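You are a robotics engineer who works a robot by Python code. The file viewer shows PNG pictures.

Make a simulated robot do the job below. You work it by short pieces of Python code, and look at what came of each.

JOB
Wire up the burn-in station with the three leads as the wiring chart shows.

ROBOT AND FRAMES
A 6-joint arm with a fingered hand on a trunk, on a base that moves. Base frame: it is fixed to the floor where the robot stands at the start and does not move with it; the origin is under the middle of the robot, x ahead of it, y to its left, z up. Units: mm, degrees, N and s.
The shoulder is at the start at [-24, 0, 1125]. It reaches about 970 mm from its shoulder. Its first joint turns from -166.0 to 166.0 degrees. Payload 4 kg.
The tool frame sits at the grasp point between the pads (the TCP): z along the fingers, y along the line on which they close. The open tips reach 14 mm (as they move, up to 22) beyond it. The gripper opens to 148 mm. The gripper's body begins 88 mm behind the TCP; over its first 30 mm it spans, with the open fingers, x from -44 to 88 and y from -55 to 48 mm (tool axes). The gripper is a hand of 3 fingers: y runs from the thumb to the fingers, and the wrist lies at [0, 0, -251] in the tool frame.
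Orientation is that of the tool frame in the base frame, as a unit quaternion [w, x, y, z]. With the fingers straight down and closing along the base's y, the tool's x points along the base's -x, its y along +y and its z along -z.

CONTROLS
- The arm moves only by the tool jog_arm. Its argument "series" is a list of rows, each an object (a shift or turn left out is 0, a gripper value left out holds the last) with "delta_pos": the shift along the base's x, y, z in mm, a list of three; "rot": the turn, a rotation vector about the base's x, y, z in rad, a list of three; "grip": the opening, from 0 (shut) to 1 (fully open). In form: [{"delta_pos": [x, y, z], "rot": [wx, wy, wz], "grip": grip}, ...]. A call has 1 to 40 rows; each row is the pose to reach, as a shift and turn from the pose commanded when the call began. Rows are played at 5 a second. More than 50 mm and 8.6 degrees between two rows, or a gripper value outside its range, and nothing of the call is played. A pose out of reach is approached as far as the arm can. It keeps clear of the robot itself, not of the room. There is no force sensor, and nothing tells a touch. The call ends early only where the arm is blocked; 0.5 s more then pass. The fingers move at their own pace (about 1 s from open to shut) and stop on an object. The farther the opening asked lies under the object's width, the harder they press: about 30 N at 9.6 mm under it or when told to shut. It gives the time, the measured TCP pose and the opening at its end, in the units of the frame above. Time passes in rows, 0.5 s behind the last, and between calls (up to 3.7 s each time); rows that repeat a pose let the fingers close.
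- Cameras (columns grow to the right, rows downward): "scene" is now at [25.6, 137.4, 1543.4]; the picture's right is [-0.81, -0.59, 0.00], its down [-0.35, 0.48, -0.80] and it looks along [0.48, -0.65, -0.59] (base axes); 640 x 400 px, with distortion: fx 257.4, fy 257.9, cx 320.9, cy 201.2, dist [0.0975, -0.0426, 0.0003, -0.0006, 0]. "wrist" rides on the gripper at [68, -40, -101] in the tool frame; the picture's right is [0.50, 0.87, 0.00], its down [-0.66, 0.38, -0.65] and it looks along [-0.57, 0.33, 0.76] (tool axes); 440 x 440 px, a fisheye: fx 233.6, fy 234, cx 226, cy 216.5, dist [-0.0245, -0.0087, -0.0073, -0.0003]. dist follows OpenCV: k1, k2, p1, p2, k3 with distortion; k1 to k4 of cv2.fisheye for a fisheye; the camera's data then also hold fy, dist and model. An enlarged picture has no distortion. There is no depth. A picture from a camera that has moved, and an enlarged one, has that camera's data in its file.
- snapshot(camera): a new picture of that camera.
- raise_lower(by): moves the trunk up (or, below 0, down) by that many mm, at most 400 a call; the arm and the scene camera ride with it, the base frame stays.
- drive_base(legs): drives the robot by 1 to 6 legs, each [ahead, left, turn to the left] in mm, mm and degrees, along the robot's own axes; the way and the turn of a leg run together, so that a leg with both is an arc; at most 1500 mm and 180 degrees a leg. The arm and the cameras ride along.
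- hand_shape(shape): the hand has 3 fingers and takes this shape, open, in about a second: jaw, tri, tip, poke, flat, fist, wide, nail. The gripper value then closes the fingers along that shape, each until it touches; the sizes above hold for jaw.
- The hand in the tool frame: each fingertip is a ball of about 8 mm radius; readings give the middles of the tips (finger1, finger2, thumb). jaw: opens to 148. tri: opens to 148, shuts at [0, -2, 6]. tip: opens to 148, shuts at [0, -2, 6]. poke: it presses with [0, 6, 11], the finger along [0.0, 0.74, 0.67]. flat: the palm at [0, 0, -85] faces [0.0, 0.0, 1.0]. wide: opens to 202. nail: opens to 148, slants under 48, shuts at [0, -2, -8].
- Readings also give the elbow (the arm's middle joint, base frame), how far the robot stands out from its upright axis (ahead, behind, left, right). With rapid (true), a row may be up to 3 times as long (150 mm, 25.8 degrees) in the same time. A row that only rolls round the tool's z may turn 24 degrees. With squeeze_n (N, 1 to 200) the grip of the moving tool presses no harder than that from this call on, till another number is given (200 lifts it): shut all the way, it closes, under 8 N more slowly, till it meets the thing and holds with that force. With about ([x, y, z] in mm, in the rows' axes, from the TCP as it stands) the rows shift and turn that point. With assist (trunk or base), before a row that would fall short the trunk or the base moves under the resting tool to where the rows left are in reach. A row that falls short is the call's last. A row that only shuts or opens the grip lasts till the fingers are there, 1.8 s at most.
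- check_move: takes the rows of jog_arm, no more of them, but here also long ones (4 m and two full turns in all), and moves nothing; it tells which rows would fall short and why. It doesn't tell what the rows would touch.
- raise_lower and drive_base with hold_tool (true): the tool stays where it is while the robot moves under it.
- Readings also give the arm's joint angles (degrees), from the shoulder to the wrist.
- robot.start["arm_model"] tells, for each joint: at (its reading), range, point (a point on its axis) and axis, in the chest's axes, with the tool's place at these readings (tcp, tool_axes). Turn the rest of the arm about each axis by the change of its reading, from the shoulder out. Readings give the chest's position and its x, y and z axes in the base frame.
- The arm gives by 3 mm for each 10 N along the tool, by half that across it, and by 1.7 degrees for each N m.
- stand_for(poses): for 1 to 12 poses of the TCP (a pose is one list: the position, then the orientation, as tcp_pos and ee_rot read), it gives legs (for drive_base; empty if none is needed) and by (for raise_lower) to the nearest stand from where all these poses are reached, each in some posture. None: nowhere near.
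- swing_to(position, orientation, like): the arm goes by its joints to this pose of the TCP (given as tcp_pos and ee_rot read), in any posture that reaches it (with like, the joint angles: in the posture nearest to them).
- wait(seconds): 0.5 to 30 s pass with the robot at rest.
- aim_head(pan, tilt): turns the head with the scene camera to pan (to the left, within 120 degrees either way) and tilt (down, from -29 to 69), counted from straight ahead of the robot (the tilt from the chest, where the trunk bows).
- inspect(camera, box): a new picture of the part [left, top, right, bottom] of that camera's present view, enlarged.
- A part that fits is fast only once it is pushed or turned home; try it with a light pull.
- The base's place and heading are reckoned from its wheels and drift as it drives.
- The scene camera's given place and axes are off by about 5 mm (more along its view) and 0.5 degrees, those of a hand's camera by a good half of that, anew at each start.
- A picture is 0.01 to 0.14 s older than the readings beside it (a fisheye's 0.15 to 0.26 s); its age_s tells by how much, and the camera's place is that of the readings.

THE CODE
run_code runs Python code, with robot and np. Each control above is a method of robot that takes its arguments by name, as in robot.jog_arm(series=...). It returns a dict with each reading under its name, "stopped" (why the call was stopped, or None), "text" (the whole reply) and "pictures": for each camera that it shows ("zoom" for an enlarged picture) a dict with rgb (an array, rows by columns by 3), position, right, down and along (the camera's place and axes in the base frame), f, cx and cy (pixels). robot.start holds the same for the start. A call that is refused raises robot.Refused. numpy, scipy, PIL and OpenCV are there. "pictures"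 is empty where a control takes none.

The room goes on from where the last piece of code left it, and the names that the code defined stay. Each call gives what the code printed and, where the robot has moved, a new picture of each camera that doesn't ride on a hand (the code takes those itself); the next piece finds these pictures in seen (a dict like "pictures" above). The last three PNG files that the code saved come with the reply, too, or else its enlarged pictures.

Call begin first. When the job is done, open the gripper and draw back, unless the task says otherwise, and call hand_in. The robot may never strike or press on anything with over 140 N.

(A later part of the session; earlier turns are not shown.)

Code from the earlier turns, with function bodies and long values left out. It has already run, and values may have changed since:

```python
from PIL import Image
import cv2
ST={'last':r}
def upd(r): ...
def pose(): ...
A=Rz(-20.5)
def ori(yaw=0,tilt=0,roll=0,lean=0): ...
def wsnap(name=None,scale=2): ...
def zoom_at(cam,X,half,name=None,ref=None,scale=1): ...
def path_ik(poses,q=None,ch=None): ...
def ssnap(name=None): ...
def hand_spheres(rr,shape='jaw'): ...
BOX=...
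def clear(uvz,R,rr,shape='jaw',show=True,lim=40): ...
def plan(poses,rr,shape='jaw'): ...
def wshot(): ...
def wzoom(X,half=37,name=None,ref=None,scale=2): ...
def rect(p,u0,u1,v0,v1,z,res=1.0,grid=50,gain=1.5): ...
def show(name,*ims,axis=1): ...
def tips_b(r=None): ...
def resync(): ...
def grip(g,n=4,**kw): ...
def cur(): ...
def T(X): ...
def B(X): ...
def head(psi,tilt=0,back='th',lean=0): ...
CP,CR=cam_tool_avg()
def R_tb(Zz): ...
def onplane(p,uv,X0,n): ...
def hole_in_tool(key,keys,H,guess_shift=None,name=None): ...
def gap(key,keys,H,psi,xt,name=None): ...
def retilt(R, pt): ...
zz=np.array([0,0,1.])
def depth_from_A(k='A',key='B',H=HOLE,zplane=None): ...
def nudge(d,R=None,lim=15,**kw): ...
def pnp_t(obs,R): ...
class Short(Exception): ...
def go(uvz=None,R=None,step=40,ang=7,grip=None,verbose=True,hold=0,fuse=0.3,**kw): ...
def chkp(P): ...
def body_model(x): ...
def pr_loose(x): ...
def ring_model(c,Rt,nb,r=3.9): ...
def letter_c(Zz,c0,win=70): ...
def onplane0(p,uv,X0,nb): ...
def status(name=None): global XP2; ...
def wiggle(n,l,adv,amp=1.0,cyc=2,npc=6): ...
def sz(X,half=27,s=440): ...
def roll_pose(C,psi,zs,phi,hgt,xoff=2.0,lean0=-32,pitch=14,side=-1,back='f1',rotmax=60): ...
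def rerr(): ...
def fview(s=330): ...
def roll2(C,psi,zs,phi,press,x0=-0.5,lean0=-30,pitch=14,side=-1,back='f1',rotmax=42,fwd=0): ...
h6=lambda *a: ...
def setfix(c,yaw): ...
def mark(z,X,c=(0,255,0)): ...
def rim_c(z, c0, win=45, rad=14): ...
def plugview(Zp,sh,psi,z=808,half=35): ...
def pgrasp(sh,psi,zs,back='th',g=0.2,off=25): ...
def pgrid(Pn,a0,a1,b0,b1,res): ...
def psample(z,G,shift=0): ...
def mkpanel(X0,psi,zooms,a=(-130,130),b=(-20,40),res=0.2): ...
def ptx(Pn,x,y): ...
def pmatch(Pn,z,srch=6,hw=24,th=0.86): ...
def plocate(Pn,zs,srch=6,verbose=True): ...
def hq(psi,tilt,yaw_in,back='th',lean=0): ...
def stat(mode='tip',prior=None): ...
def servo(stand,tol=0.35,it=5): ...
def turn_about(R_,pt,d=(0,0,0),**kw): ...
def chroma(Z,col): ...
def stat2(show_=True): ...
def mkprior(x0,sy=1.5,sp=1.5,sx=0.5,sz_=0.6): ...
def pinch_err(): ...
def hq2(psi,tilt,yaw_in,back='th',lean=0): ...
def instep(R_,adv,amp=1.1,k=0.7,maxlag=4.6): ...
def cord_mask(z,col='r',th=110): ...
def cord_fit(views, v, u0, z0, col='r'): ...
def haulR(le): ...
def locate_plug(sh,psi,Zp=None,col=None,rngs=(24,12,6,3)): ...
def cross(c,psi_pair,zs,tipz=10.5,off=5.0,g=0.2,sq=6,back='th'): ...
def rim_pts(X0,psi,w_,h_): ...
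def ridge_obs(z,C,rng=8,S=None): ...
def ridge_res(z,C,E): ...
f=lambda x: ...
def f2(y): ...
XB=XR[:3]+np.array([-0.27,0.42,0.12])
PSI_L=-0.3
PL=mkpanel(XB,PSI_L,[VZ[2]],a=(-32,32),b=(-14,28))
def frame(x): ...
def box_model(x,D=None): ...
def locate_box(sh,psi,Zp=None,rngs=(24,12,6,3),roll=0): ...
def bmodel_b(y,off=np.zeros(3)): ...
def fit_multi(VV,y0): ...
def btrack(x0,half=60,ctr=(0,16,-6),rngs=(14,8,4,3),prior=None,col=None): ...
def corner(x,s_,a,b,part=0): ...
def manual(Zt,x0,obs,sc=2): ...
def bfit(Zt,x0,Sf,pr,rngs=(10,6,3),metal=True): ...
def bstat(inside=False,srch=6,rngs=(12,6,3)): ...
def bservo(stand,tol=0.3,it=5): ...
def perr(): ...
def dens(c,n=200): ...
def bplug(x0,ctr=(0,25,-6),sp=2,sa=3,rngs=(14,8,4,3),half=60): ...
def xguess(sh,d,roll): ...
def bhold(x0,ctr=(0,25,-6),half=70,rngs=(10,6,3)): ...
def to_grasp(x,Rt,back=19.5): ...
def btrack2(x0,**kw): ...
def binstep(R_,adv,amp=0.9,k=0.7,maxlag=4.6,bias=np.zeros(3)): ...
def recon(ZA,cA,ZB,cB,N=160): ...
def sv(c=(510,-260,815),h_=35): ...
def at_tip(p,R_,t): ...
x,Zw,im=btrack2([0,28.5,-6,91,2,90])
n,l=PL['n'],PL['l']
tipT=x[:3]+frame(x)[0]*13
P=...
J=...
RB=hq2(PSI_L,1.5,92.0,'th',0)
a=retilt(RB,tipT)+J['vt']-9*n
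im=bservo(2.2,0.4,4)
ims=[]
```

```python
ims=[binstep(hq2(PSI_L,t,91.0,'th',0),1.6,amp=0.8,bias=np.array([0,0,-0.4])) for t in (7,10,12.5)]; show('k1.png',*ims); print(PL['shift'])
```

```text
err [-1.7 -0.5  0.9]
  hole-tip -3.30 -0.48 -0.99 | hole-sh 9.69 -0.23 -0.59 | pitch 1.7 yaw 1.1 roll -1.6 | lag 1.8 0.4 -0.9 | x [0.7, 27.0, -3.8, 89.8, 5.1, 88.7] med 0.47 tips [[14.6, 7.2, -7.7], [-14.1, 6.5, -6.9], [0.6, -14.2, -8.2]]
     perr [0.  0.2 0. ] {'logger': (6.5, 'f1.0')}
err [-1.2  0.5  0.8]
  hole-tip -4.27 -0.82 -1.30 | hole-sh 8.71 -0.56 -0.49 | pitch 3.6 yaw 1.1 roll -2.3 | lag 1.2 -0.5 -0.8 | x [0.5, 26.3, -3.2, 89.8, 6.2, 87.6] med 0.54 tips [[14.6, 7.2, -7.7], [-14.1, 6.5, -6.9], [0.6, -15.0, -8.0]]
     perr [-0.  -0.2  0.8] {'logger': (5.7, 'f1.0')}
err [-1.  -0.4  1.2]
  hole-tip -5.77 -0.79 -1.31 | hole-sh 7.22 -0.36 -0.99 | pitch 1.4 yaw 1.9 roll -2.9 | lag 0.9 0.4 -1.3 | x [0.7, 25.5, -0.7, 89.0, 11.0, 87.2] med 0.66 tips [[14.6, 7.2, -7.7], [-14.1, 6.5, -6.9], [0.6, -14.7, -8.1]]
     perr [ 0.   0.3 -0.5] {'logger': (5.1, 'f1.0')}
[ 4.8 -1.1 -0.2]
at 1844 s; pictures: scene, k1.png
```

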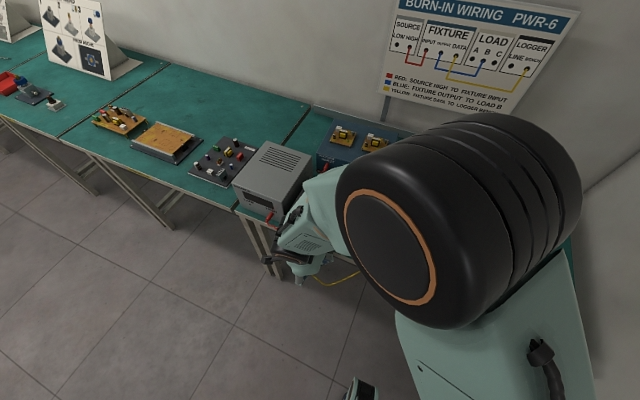

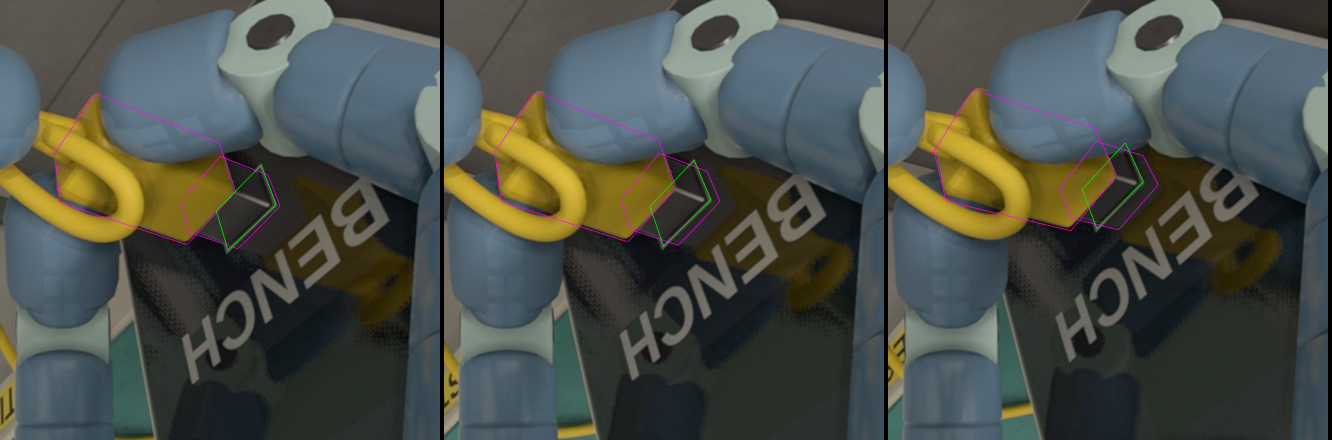

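```python
ims=[binstep(hq2(PSI_L,t,90.5,'th',0),1.6,amp=1.0,bias=np.array([0,0.2,-0.4])) for t in (15,17,19)]; show('k1.png',*ims); print(PL['shift'])
```

```text
err [-1.4 -0.8 -0.3]
  hole-tip -6.16 -0.73 -1.51 | hole-sh 6.81 -0.40 -0.68 | pitch 3.7 yaw 1.5 roll -3.2 | lag 1.4 0.8 0.2 | x [0.9, 24.8, -0.4, 89.1, 11.2, 87.0] med 0.68 tips [[14.6, 7.2, -7.7], [-14.1, 6.5, -6.9], [0.6, -14.7, -8.1]]
     perr [0.  0.1 0.5] {'logger': (6.8, 'f1.0')}
err [-0.8  0.7  1.4]
  hole-tip -6.49 -0.54 -1.35 | hole-sh 6.50 -0.52 -0.89 | pitch 2.0 yaw 0.1 roll -1.9 | lag 0.8 -0.7 -1.4 | x [0.7, 23.5, 1.1, 90.7, 14.7, 87.9] med 0.54 tips [[14.6, 7.2, -7.7], [-14.1, 6.5, -6.9], [0.2, -16.3, -7.9]]
     perr [-0.  -0.5 -0.3] {'logger': (5.3, 'f2.1')}
err [-2.1  0.4  1.4]
  hole-tip -6.94 -0.72 -1.45 | hole-sh 6.03 -0.41 -0.65 | pitch 3.5 yaw 1.4 roll -2.2 | lag 2.1 -0.4 -1.4 | x [1.0, 22.6, 1.4, 88.9, 15.4, 88.2] med 0.70 tips [[13.7, 5.6, -7.9], [-14.3, 6.4, -7.9], [0.2, -16.3, -7.9]]
     perr [-0.  -0.   0.4] {'logger': (6.1, 'f2.1')}
[ 5.6 -0.6 -0.1]
at 1856 s; pictures: scene, k1.png
```

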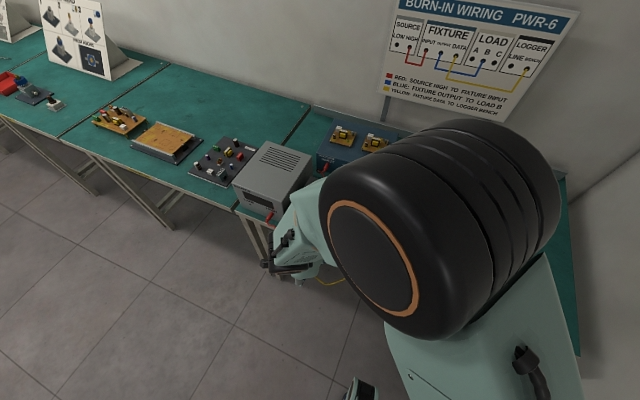

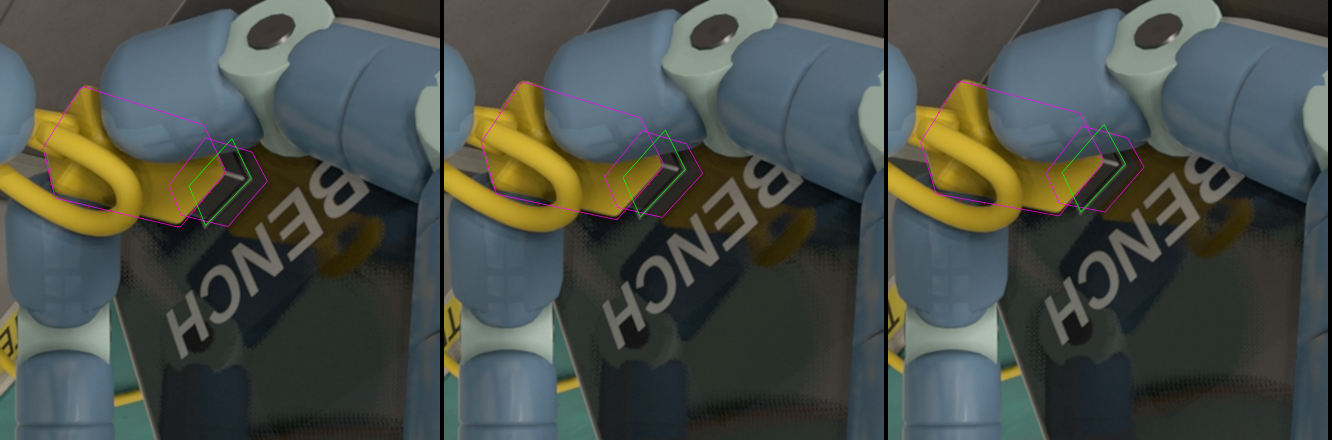

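```python
grip(0.06,4,squeeze_n=18); J['x'][1]+=1.5; im=bstat(True); ims=[cv2.resize(im,(440,440))]; print(perr()); clear(T(pose()[0])-PL['shift'],pose()[1],14,'nail'); print(PL['shift'])
ims.append(binstep(hq2(PSI_L,19,90.5,'th',0),1.0,amp=1.1,maxlag=3.8,bias=np.array([0,0.2,-0.4]))); show('k1.png',*ims); print(PL['shift'])
```

```text
w 12.5 [[13.6, 3.0, -8.2], [-14.4, 3.2, -7.6], [0.3, -13.1, -9.4]] tcp [ 350.2 -114.7  840.6]
  hole-tip -9.58 -0.42 -0.93 | hole-sh 3.42 -0.11 -0.82 | pitch 0.5 yaw 1.4 roll -1.1 | lag 2.1 -0.6 -1.2 | x [0.3, 25.3, 2.1, 88.9, 18.5, 89.3] med 0.70 tips [[13.6, 3.0, -8.2], [-14.4, 3.2, -7.6], [0.3, -13.1, -9.4]]
[ 0.   0.4 -0.7]
{'logger': (6.5, 'f2.1')}
[ 5.8 -0.7 -0.2]
err [ 0.  -0.   1.5]
  hole-tip -11.00 -0.30 -0.69 | hole-sh 2.00 -0.11 -0.76 | pitch -0.3 yaw 0.8 roll -0.5 | lag 0.0 -0.1 -1.1 | x [0.2, 25.5, 2.5, 89.4, 19.3, 89.6] med 0.31 tips [[14.3, 3.3, -8.1], [-14.4, 3.2, -7.6], [0.3, -13.1, -9.4]]
     perr [ 0.   0.2 -0.9] {'logger': (3.3, 'f2.1')}
[ 6.  -0.9  0.2]
at 1862 s; pictures: scene, k1.png
```

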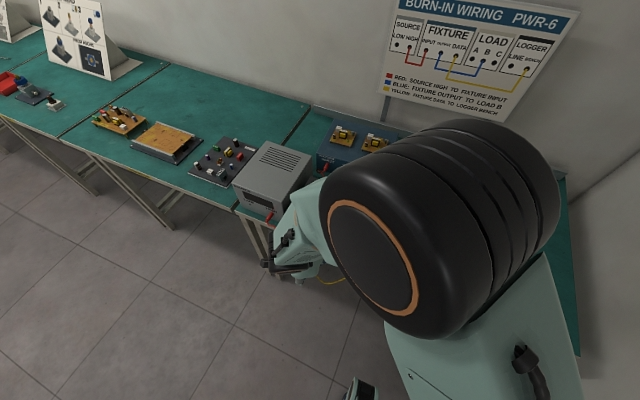

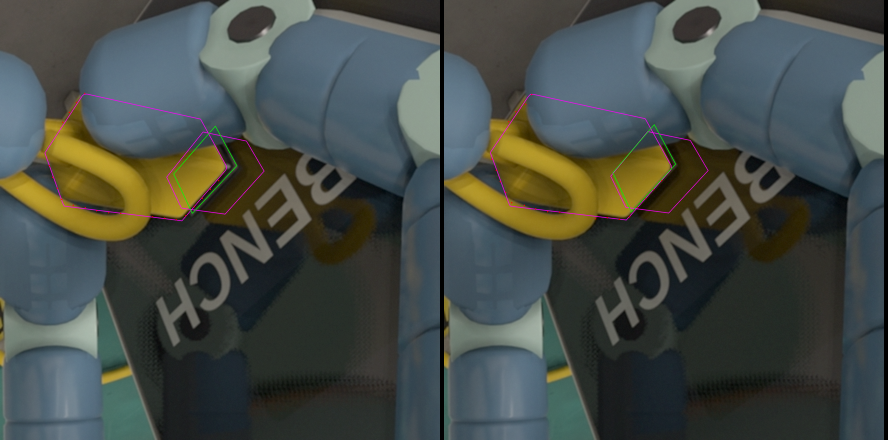

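```python
ims=[]
for t in (19.5,20,20):
    ims.append(binstep(hq2(PSI_L,t,90.3,'th',0),1.5,amp=1.0,maxlag=3.4,bias=np.array([0,0.2,-0.4]))); print(PL['shift'])
show('k1.png',*ims); Image.fromarray(J['im']).save('k2.png')
```

```text
err [-2.6 -0.6  0.5]
  hole-tip -12.32 -0.51 -1.06 | hole-sh 0.67 0.07 -0.79 | pitch 1.1 yaw 2.6 roll -0.4 | lag 2.6 0.6 -0.5 | x [1.2, 25.5, 2.2, 87.7, 18.3, 90.1] med 0.43 tips [[14.1, 3.1, -7.9], [-14.4, 3.2, -7.6], [0.3, -13.1, -9.4]]
     perr [ 0.   1.  -0.4] {'logger': (4.1, 'f2.1')}
[ 5.5 -0.1 -1.1]
err [-3.4 -0.6  0.6]
  hole-tip -12.59 -0.42 -0.91 | hole-sh 0.41 -0.08 -0.74 | pitch 0.7 yaw 1.5 roll 0.3 | lag 3.4 0.7 -0.6 | x [0.4, 25.5, 2.4, 89.0, 19.1, 90.7] med 0.44 tips [[14.1, 3.1, -7.9], [-14.4, 3.2, -7.6], [0.0, -13.0, -9.8]]
     perr [ 0.   0.4 -0.5] {'logger': (4.4, 'f2.1')}
[ 6.7 -0.3  0. ]
err [-4.4 -0.1  2.2]
  hole-tip -12.50 -0.34 -0.69 | hole-sh 0.50 -0.15 -0.81 | pitch -0.5 yaw 0.8 roll 0.6 | lag 4.4 0.1 -2.2 | x [0.2, 24.8, 2.5, 89.6, 20.3, 90.9] med 0.34 tips [[14.1, 3.1, -7.9], [-14.1, 2.6, -8.5], [0.0, -13.0, -9.8]]
     perr [ 0.   0.1 -1. ] {'logger': (3.2, 'f2.1')}
[ 5.3 -0.6 -0.7]
at 1873 s; pictures: scene, k1.png, k2.png
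```

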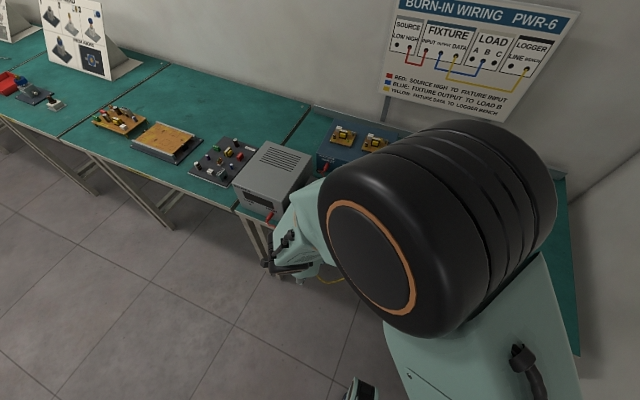

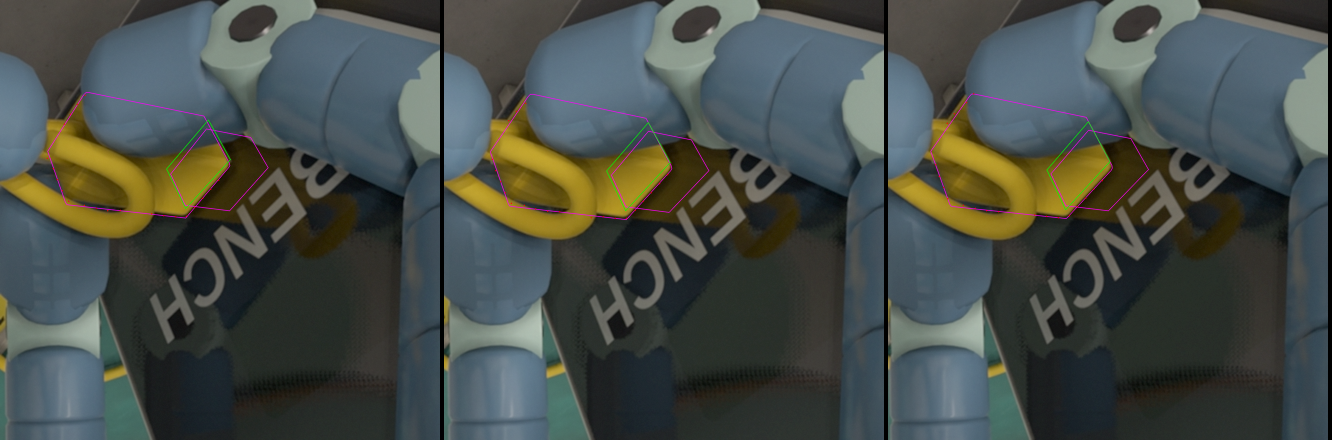

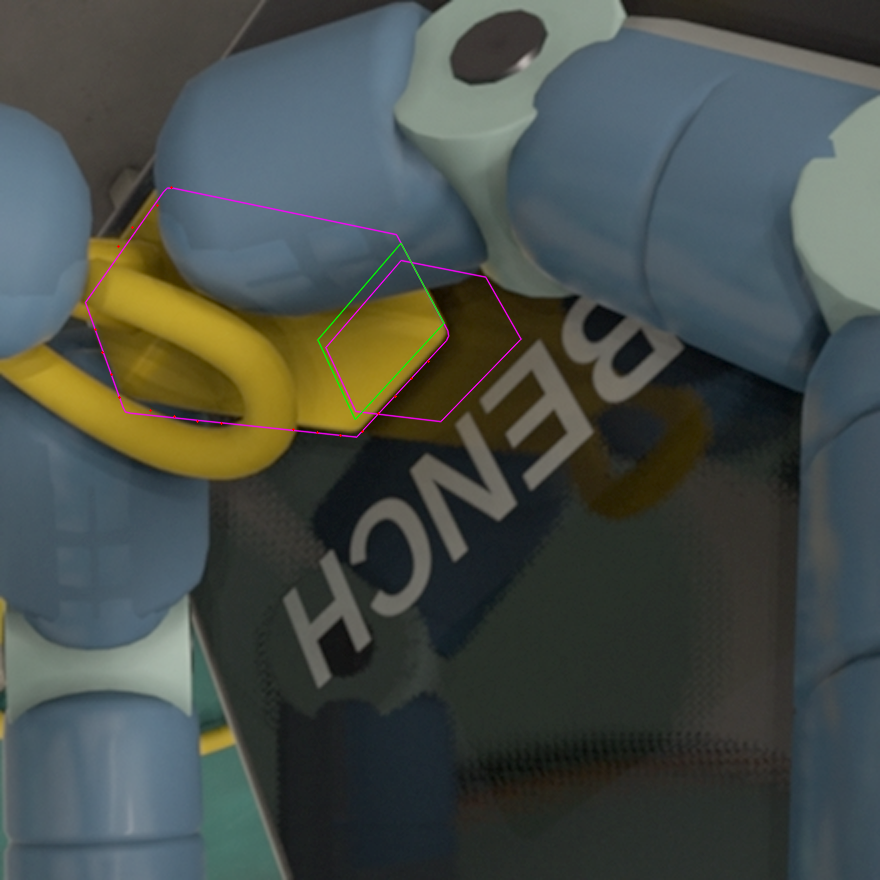

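```python
nudge(-4.0*n+[0,0,0.8],verbose=False); ims=[cv2.resize(bstat(True),(440,440))]
nudge(-2.5*n,verbose=False); ims.append(cv2.resize(bstat(True),(440,440)))
grip(0.13,3); nudge(-2*n,verbose=False); grip(0.2,4); J['x'][1]+=2; ims.append(cv2.resize(bstat(True),(440,440))); show('k1.png',*ims)
zt=(A.T@ST['cR'])[:,2]; go(cur()-20*zt-3*n,step=2.5,fuse=0,verbose=False); go(cur()-30*zt,step=5,hold=1,fuse=0); w=wshot(); Image.fromarray(w['rgb']).resize((880,880),Image.LANCZOS).save('k2.png')
```

```text
hole-tip -12.46 -0.47 -0.89 | hole-sh 0.53 -0.23 -0.99 | pitch -0.4 yaw 1.1 roll 0.1 | lag 1.2 0.2 -0.5 | x [0.4, 25.5, 2.8, 89.3, 20.1, 90.6] med 0.51 tips [[14.5, 4.1, -7.9], [-14.5, 3.7, -8.8], [0.0, -13.0, -9.8]]
  hole-tip -12.29 -0.42 -1.28 | hole-sh 0.71 -0.22 -1.10 | pitch 0.8 yaw 0.9 roll 0.6 | lag 0.6 1.8 -0.5 | x [0.3, 26.9, 3.3, 89.5, 18.9, 90.9] med 0.48 tips [[13.7, 5.4, -6.7], [-14.2, 4.9, -6.9], [-0.2, -12.2, -9.0]]
w 19.8 [[15.4, 8.8, -8.9], [-16.5, 9.0, -7.9], [-0.3, -17.2, -7.4]] tcp [ 350.6 -114.9  839.2]
w 28.8 [[19.4, 11.2, -7.9], [-19.7, 12.0, -7.8], [0.2, -23.5, -8.0]] tcp [ 349.2 -114.   839.2]
  hole-tip -12.26 -0.83 -2.41 | hole-sh 0.69 -0.45 -1.31 | pitch 4.9 yaw 1.7 roll 0.6 | lag -0.5 -0.5 0.3 | x [0.6, 29.3, 2.8, 88.8, 14.9, 91.3] med 0.61 tips [[19.4, 11.2, -7.9], [-19.7, 12.0, -7.8], [0.2, -23.5, -8.0]]
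t 1884.3 tcp [ 329.2 -113.5  886.2] err [ 0.7  0.8 -0.3] [-0.2  0.4  0.1] w 28.8 j [-64, 30, 120, -57, 29, 114]
at 1885 s; pictures: scene, k1.png, k2.png
```

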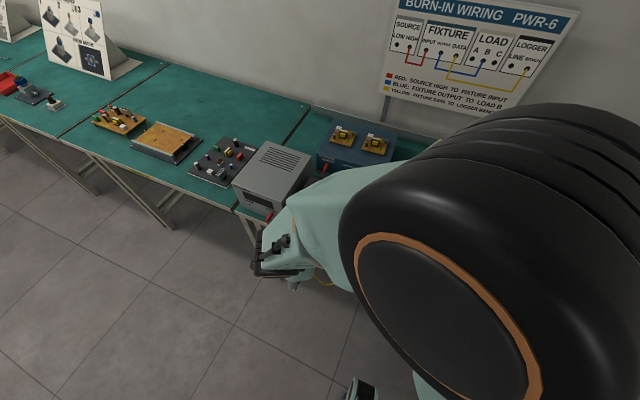

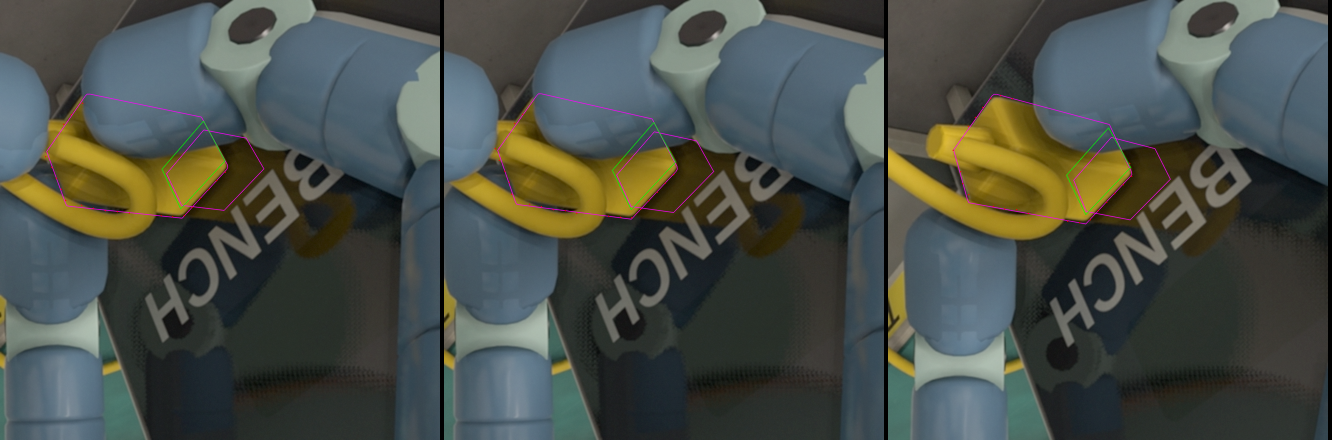

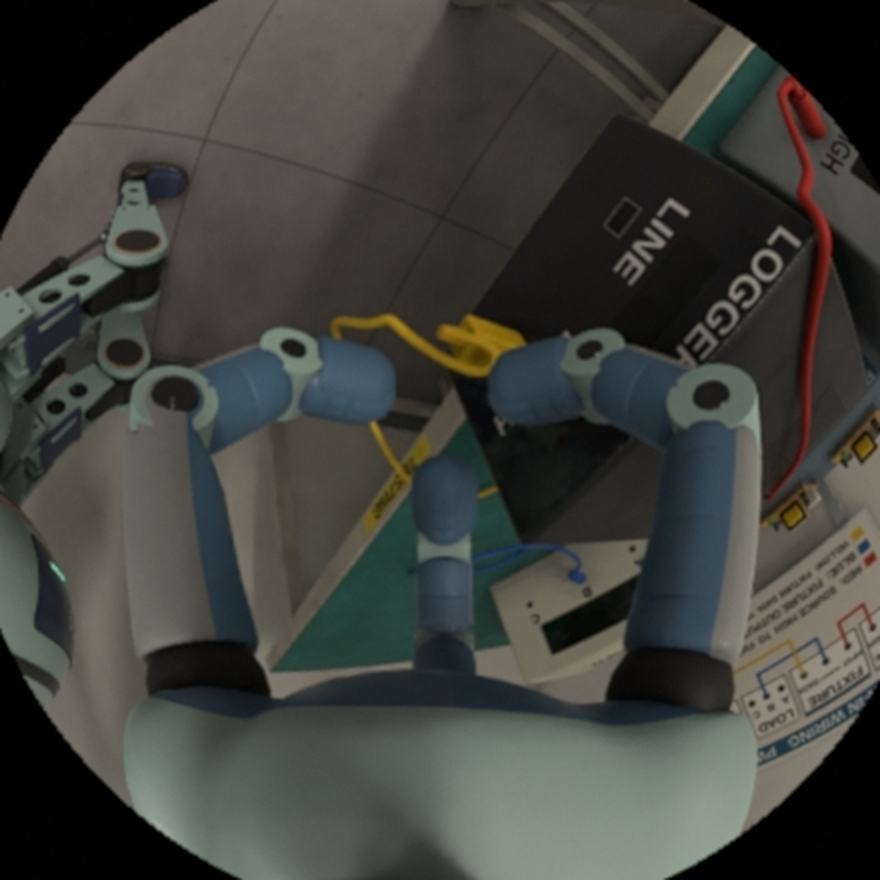

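```python
Rv=head(0); go((330,-114,945),hq2(0,8,90,'th',0),step=10,ang=3,verbose=False); ims=[]
Hh=XB+PL['shift']; a=Hh-4*n+70*l+[0,0,200]-(A.T@Rv)@CP; print(a); plan([(a,Rv)],22,'nail'); go(a,Rv,step=12,ang=3,hold=1,verbose=False)
w=wshot(); z=wzoom(Hh-10*n,36,None,w); ims.append(rect(z,Hh[0]-40,Hh[0]+14,Hh[1]-27,Hh[1]+27,850,0.1,0,gain=1.8))
Hs=np.array([435.3+5,68.4-1,846]); z2=wzoom(Hs-10*n,45,None,w); show('k1.png',ims[0],z['rgb']); Image.fromarray(w['rgb']).resize((880,880),Image.LANCZOS).save('k2.png')
```

```text
[ 413.9 -116.3  939.6]
[ 413.9 -116.3  939.6] [-47.3  30.4   0.   99.   -7.9  45.6  52.8] True
   clear {'logger': (30.3, 'f1.2')}
at 1889 s; pictures: scene, k1.png, k2.png
```

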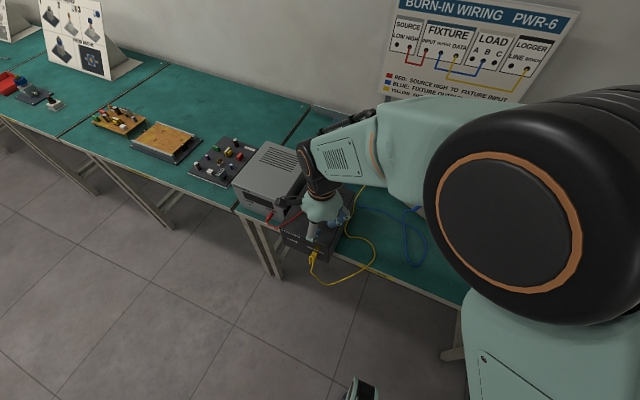

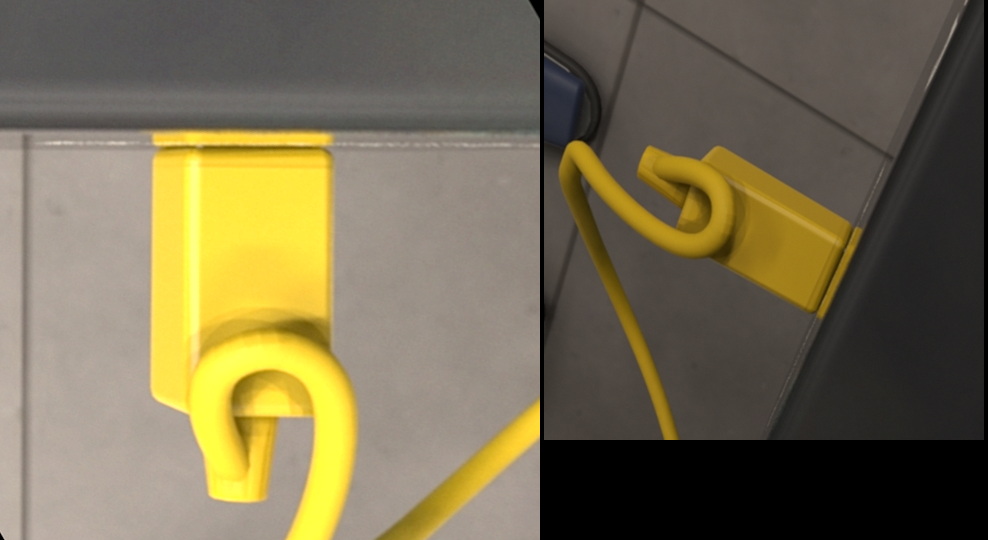

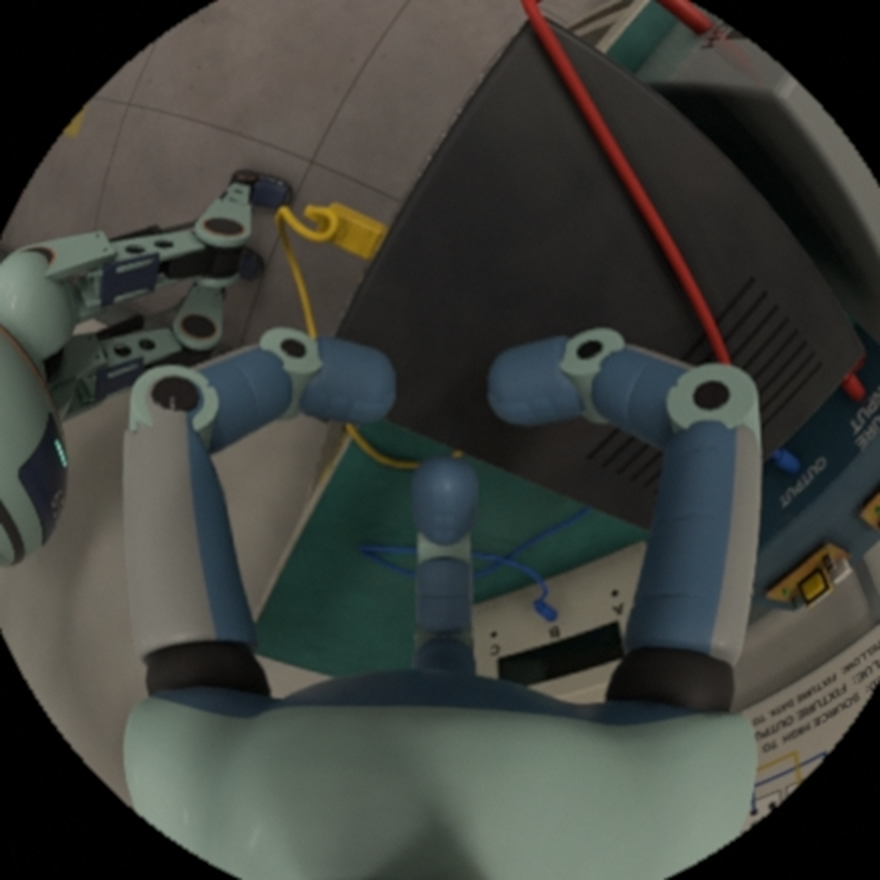

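```python
Rv=head(-100); P=[((480,-116,975),head(-50)),((570,-110,975),Rv)]; plan(P,22,'nail')
for p_,R_ in P: go(p_,R_,step=20,ang=8,verbose=False)
w=wshot(); WA=w; s=ssnap(); z=zoom_at('scene',(520,-130,830),110,None,s)
Image.fromarray(w['rgb']).resize((880,880),Image.LANCZOS).save('k1.png'); Image.fromarray(z['rgb']).resize((960,600),Image.LANCZOS).save('k2.png')
```

```text
[ 480. -116.  975.] [-42.7  33.1   0.   86.1  -6.3  55.3  96.3] True
   clear {'logger': (30.9, 'f2.2')}
[ 570. -110.  975.] [-37.5  44.3   0.   64.   -5.1  65.7 139.7] True
   clear {}
at 1893 s; pictures: scene, k1.png, k2.png
```

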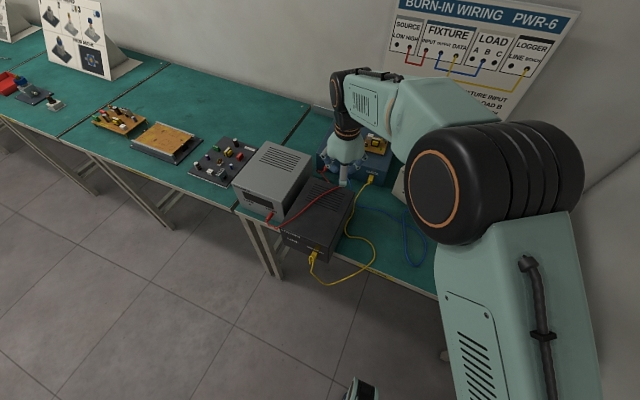

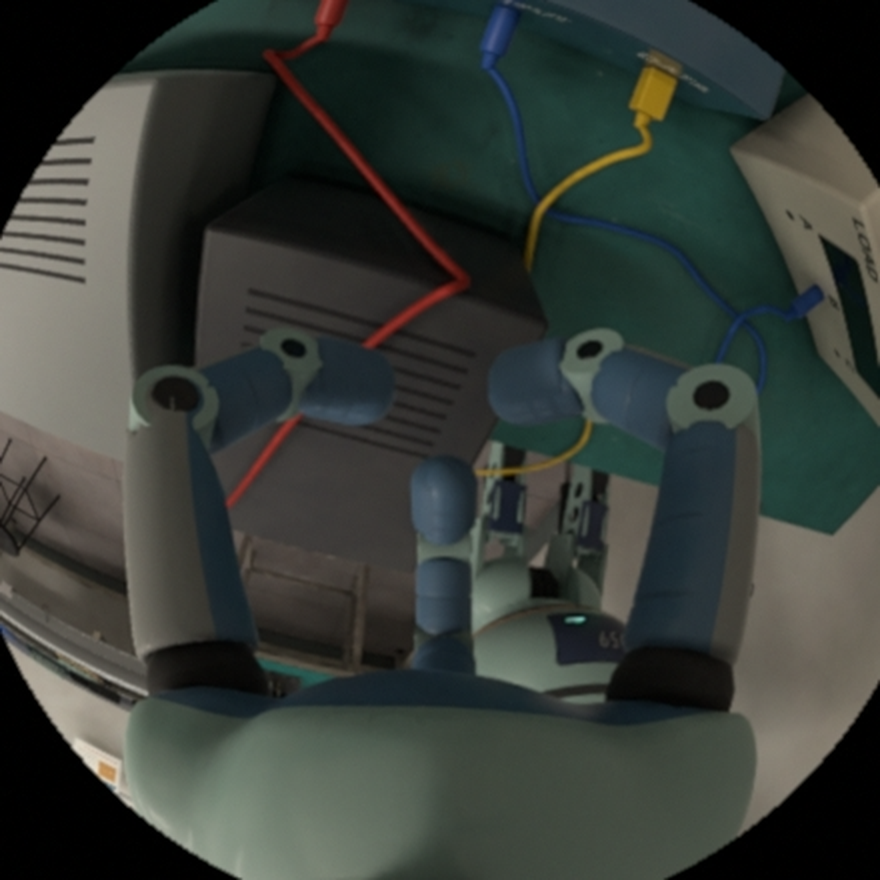

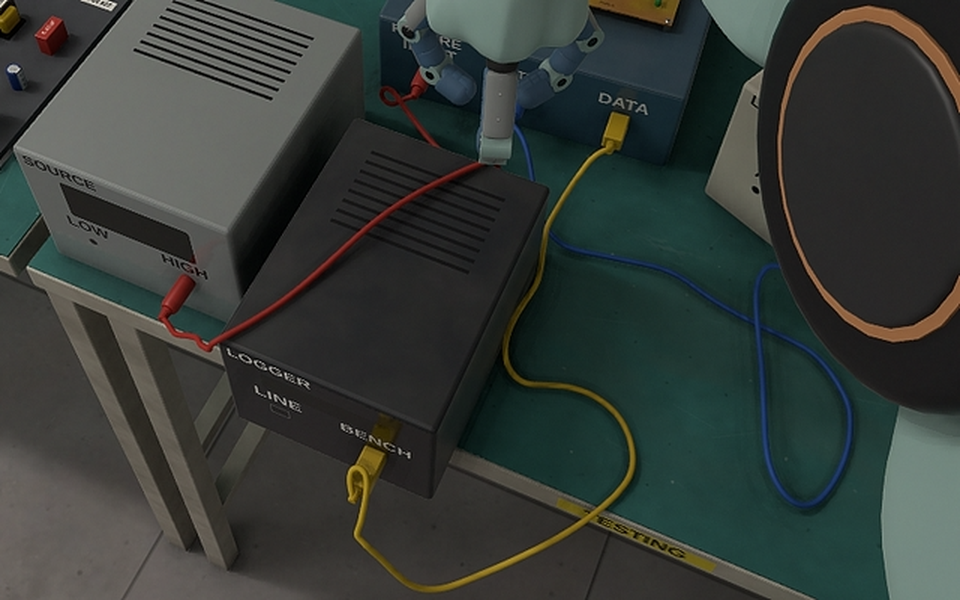

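```python
RP=ori(0,50,60); tipsP=np.array([[7,4,6],[-7,4,6],[0,-8,6.]])@(A.T@RP).T; print(tipsP); lead=tipsP[:,0].max()+8
face=XB[0]+PL['shift'][0]; tP=np.array([face-lead,-73.0,829]); print(face,tP)
YP=np.vstack([dens(np.array([[378,846],[342,846.]]),10)[:,[0]]*[1,0,0]+[0,-114,846],[[355,-114,866],[345,-116,862],[330,-118,850],[322,-122,828],[325,-140,805]]])
S_,N_=hand_spheres(8,'jaw'); X=tP+S_[:,:3]@(A.T@RP).T; dd_=np.linalg.norm(X[:,None]-YP[None],axis=2)-S_[:,3:4]-np.r_[[9]*10,[2.5]*5]; i=np.unravel_index(dd_.argmin(),dd_.shape); print('to yellow',dd_.min().round(1),N_[i[0]],YP[i[1]])
P=[((480,-116,985),head(-30)),((380,-90,990),ori(0,10,-10)),((330,-60,950),ori(0,35,60)),((318,-55,880),RP),(tP+[-30,8,0],RP),(tP+[-8,0,0],RP)]
plan(P,8,'jaw'); print(path_ik([(B(tP+[62,0,0]),RP)],path_ik([(B(p_),R_) for p_,R_ in P])))
```

```text
[[ 0.1 -4.1 -9.2]
 [ 4.6  8.1 -3.8]
 [ 9.  -4.   1.5]]
378.438340235659 [361.4 -73.  829. ]
to yellow 11.0 th.1 [ 362. -114.  846.]
[ 480. -116.  985.] [-42.8  32.4   0.   85.6  -6.2  56.5  76.3] True
   clear {}
[380. -90. 990.] [-56.7  23.7   0.  103.5 -21.1  45.   -9. ] True
   clear {}
[330. -60. 950.] [-73.6  29.8   0.  114.2 -66.7  45.1 -22.8] True
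   clear {}
[318. -55. 880.] [-79.3  45.    0.  114.6 -87.   56.3   5.7] True
   clear {'logger': (30.6, 'th.2')}
[331.4 -65.  829. ] [-76.5  51.6   0.  113.6 -93.5  55.5  12.4] True
   clear {'logger': (22.6, 'th.2')}
[353.4 -73.  829. ] [-73.5  51.    0.  114.2 -96.5  54.7  12.6] True
   clear {'logger': (0.6, 'th.2')}
[ 480. -116.  985.] [-42.8  32.4   0.   85.6  -6.2  56.5  76.3] True
[380. -90. 990.] [-56.7  23.7   0.  103.5 -21.1  45.   -9. ] True
[330. -60. 950.] [-73.6  29.8   0.  114.2 -66.7  45.1 -22.8] True
[318. -55. 880.] [-79.3  45.    0.  114.6 -87.   56.3   5.7] True
[331.4 -65.  829. ] [-76.5  51.6   0.  113.6 -93.5  55.5  12.4] True
[353.4 -73.  829. ] [-73.5  51.    0.  114.2 -96.5  54.7  12.6] True
[423.4 -73.  829. ] [ -65.2   51.2    0.   109.8 -101.5   51.7    7.8] True
[ -65.2   51.2    0.   109.8 -101.5   51.7    7.8]
at 1893 s; pictures: none, as the robot has not moved
```

```python
go(*P[0],step=20,ang=8,verbose=False); r=upd(robot.hand_shape(shape='jaw')); resync(); grip(0,6,squeeze_n=30)
ok=chkp(P[1:]+[(tP+[62,0,0],RP)])
if ok:
    for p_,R_ in P[1:4]: go(p_,R_,step=15,ang=6,verbose=False)
    go(*P[4],step=8,verbose=False); go(*P[5],step=4,hold=1)
    w=wshot(); Image.fromarray(w['rgb']).resize((880,880),Image.LANCZOS).save('k1.png'); print(tips_b())
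```

```text
w 0.0 [[5.3, 2.7, 5.7], [-4.8, 3.0, 6.0], [0.2, -5.0, 4.4]] tcp [ 479.8 -116.6  986.3]
14 would fall short: row 10, 11, 12, 13, 14 (row 10: joint 6 at its end (1 is at the shoulder); short by 8.0 mm and 112.0 degrees; another posture of the arm reaches the last pose; with assist the robot looks for a place from which the rows are in reach)
at 1903 s; pictures: scene
```

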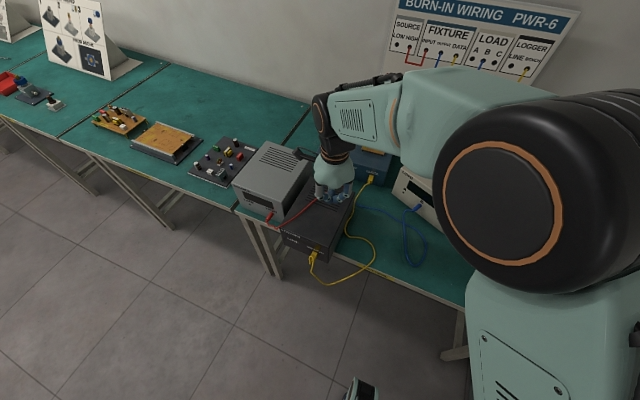

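```python
go(*P[1],step=15,ang=7)
ok=chkp(P[2:]+[(tP+[62,0,0],RP)])
if ok:
    for p_,R_ in P[2:4]: go(p_,R_,step=15,ang=6)
    go(*P[4],step=8,verbose=False); go(*P[5],step=4,hold=1)
    w=wshot(); Image.fromarray(w['rgb']).resize((880,880),Image.LANCZOS).save('k1.png'); print(tips_b())
```

```text
t 1906.4 tcp [379.9 -89.  987.9] err [-0.1  1.  -2.1] [-0.  -0.   0.4] w 0.0 j [-57, 24, 104, -21, 45, -9]
8 every row is in reach
t 1909.3 tcp [332.4 -58.8 948.8] err [ 2.4  1.2 -1.2] [-0.  -0.  -0.2] w 0.0 j [-74, 30, 114, -67, 45, -22]
t 1910.8 tcp [317.1 -54.3 878.9] err [-0.9  0.7 -1.1] [-0.2  0.1 -0.1] w 0.0 j [-79, 45, 115, -87, 56, 6]
t 1914.0 tcp [353.5 -73.9 830.4] err [ 0.1 -0.9  1.4] [ 0.  -0.2  0. ] w 0.0 j [-74, 51, 114, -97, 55, 13]
[[354.3 -77.  823. ]
 [357.6 -68.1 826.5]
 [359.2 -76.4 830.9]]
at 1915 s; pictures: scene, k1.png
```

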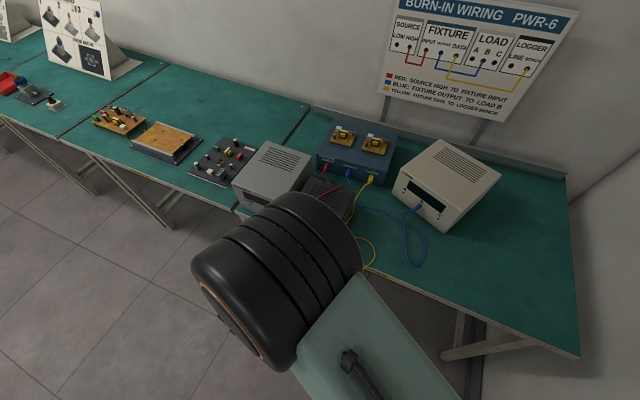

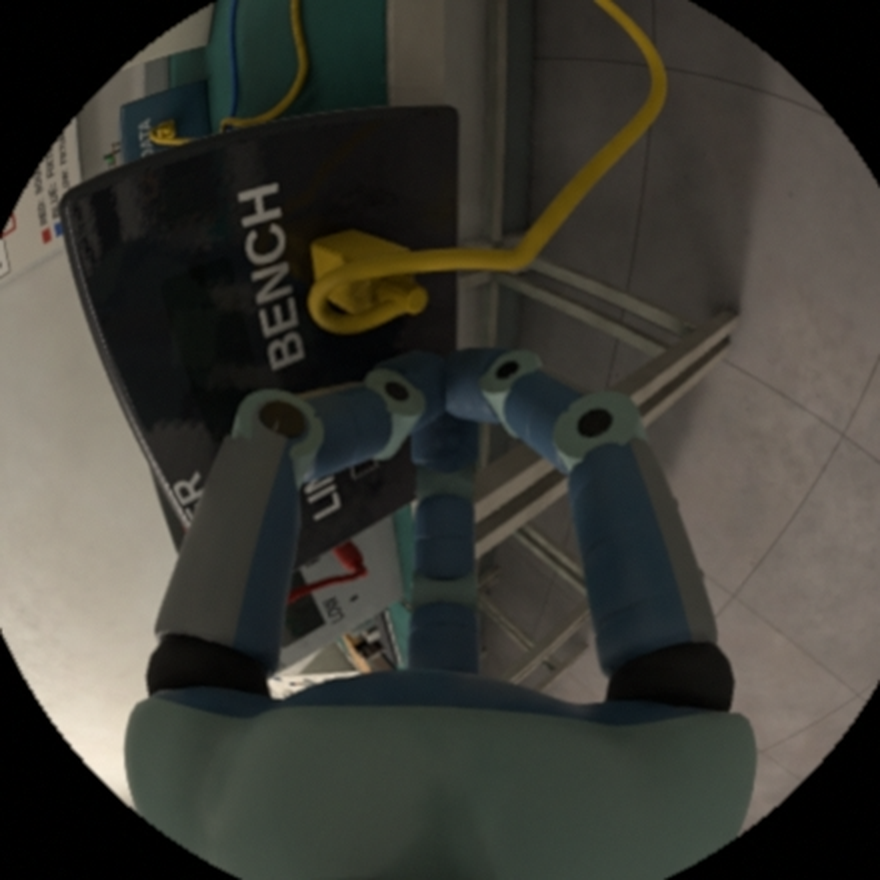

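```python
def lg(guess=None,srch=9):
    if guess is not None: PL['shift'][0]=guess
    w=wshot(); z=wzoom(XB+PL['shift']+[0,0,14],55,None,w)
    try: plocate(PL,[z],srch)
    except AssertionError: print('no features')
    print('tip front',(tips_b()[:,0].max()+8).round(1),'face',(XB[0]+PL['shift'][0]).round(1),'lag',cur()-T(ST['last']['tcp_pos'])); return w
w=lg(); ws=[]
for d in (18,14):
    go(cur()+[d,0,0],step=2,hold=1,fuse=0); w=lg(max(tips_b()[:,0].max()+8-XB[0],PL['shift'][0])); ws.append(w['rgb'])
    if (cur()-T(ST['last']['tcp_pos']))[0]>14: break
show('k1.png',*ws)
```

```text
panel: n=8 span -22..17 rms 0.15 shift [ 6.9 -2.1 -0.2]
tip front 367.2 face 379.0 lag [ 0.3  0.5 -1.1]
t 1917.5 tcp [364.4 -74.5 831.3] err [-7.  -1.3  1.9] [-0.   0.   0.1] w 0.0 j [-72, 51, 114, -98, 54, 12]
   panel: n=8 span -22..17 rms 0.18 shift [ 5.5 -2.6 -1. ]
tip front 377.6 face 377.6 lag [ 6.9  1.2 -1.9]
t 1920.0 tcp [376.3 -73.3 830.8] err [-9.1  0.   1.4] [-0.1  0.4  0.4] w 0.0 j [-70, 51, 113, -99, 53, 11]
   panel: n=8 span -22..17 rms 0.21 shift [14.5  0.  -2.1]
tip front 386.7 face 386.6 lag [ 9.1  0.1 -1.4]
at 1921 s; pictures: scene, k1.png
```

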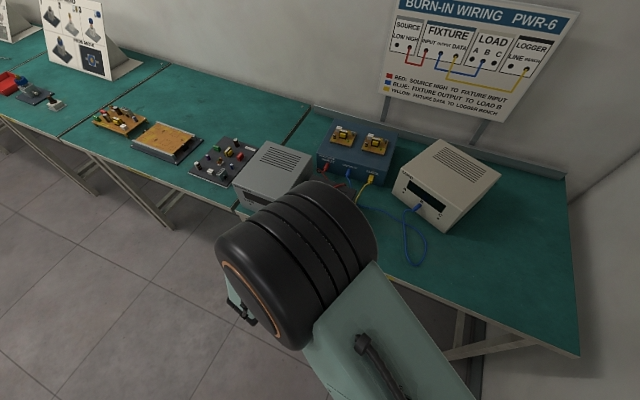

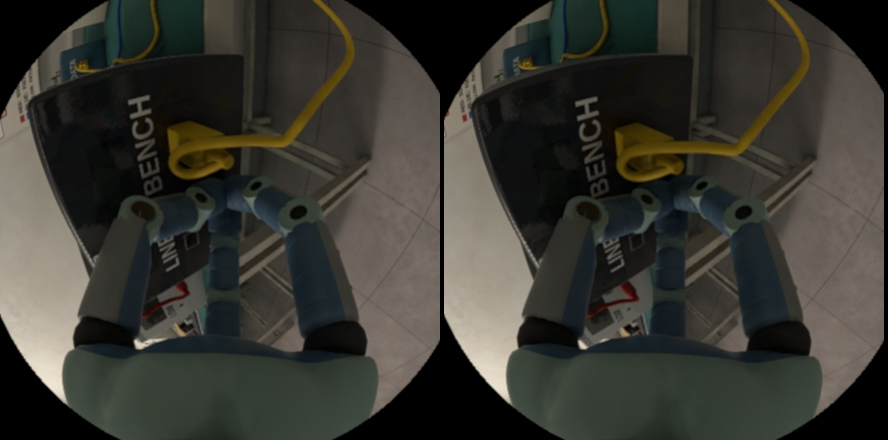

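```python
ws=[]
for d in (24,22):
    go(cur()+[d,0,0],step=2,hold=1,fuse=0); w=lg(tips_b()[:,0].max()+8-XB[0]); ws.append(w['rgb'])
    if (cur()-T(ST['last']['tcp_pos']))[0]>12.5: break
show('k1.png',*ws)
```

```text
t 1923.5 tcp [400.3 -72.6 830.3] err [-9.1  0.6  0.9] [-0.1  0.4  0.4] w 0.0 j [-68, 51, 112, -101, 52, 9]
   panel: n=8 span -22..17 rms 0.31 shift [38.3  1.5 -1.3]
tip front 410.7 face 410.4 lag [ 9.  -0.7 -0.9]
t 1926.9 tcp [422.3 -71.4 830. ] err [-9.2  1.9  0.6] [-0.2  0.5  0.5] w 0.0 j [-65, 51, 110, -102, 51, 8]
   panel: n=8 span -22..17 rms 0.46 shift [59.8  2.7 -1.7]
tip front 432.7 face 431.9 lag [ 9.2 -1.9 -0.6]
at 1928 s; pictures: scene, k1.png
```

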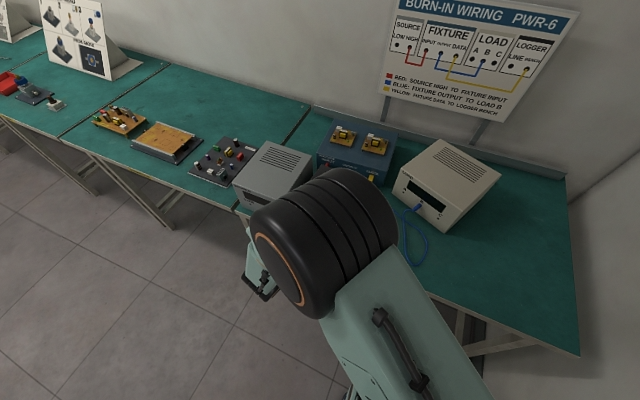

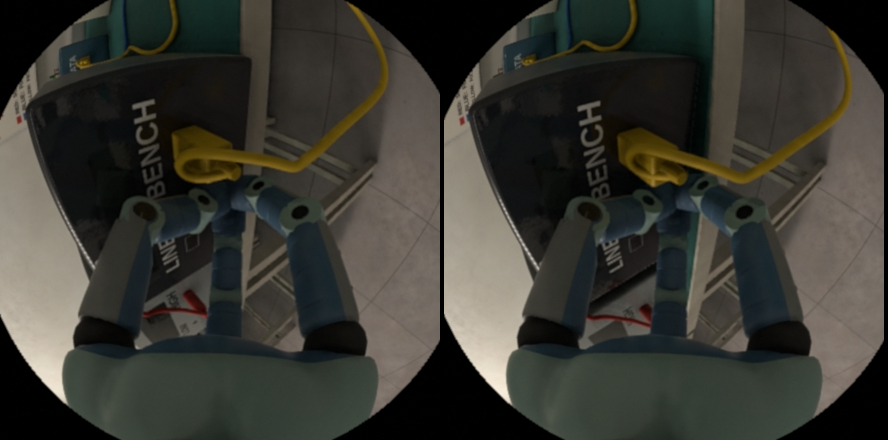

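```python
BOX['logger'].update(c=[527,-78],yaw=-3)
go(cur()+[-25,4,0],step=3,fuse=0,verbose=False); go((355,-55,860),RP,step=8,verbose=False)
P2=[((350,-55,950),ori(0,35,60)),((400,-90,1000),ori(0,10,-10)),((480,-110,1010),head(-20)),((560,-110,1000),head(-100))]; plan(P2,8,'jaw')
for p_,R_ in P2: go(p_,R_,step=15,ang=7,verbose=False)
grip(0.9,6); w=wshot(); WB=w
Image.fromarray(w['rgb']).resize((880,880),Image.LANCZOS).save('k1.png'); Image.fromarray(rect(w,400,760,-260,120,908,0.45,20)).save('k2.png')
```

```text
[350. -55. 950.] [-71.4  30.6   0.  112.2 -66.8  44.4 -25.2] True
   clear {}
[ 400.  -90. 1000.] [-54.8  24.    0.  100.6 -19.9  46.8 -12.3] True
   clear {}
[ 480. -110. 1010.] [-43.3  31.2   0.   83.3  -6.1  60.   66.4] True
   clear {}
[ 560. -110. 1000.] [-38.2  41.3   0.   65.5  -5.1  67.2 140.2] True
   clear {}
w 132.3 [[63.3, 37.3, 6.5], [-63.8, 37.0, 5.8], [-0.6, -75.3, 6.2]] tcp [ 560.3 -109.9  997.9]
at 1945 s; pictures: scene, k1.png, k2.png
```

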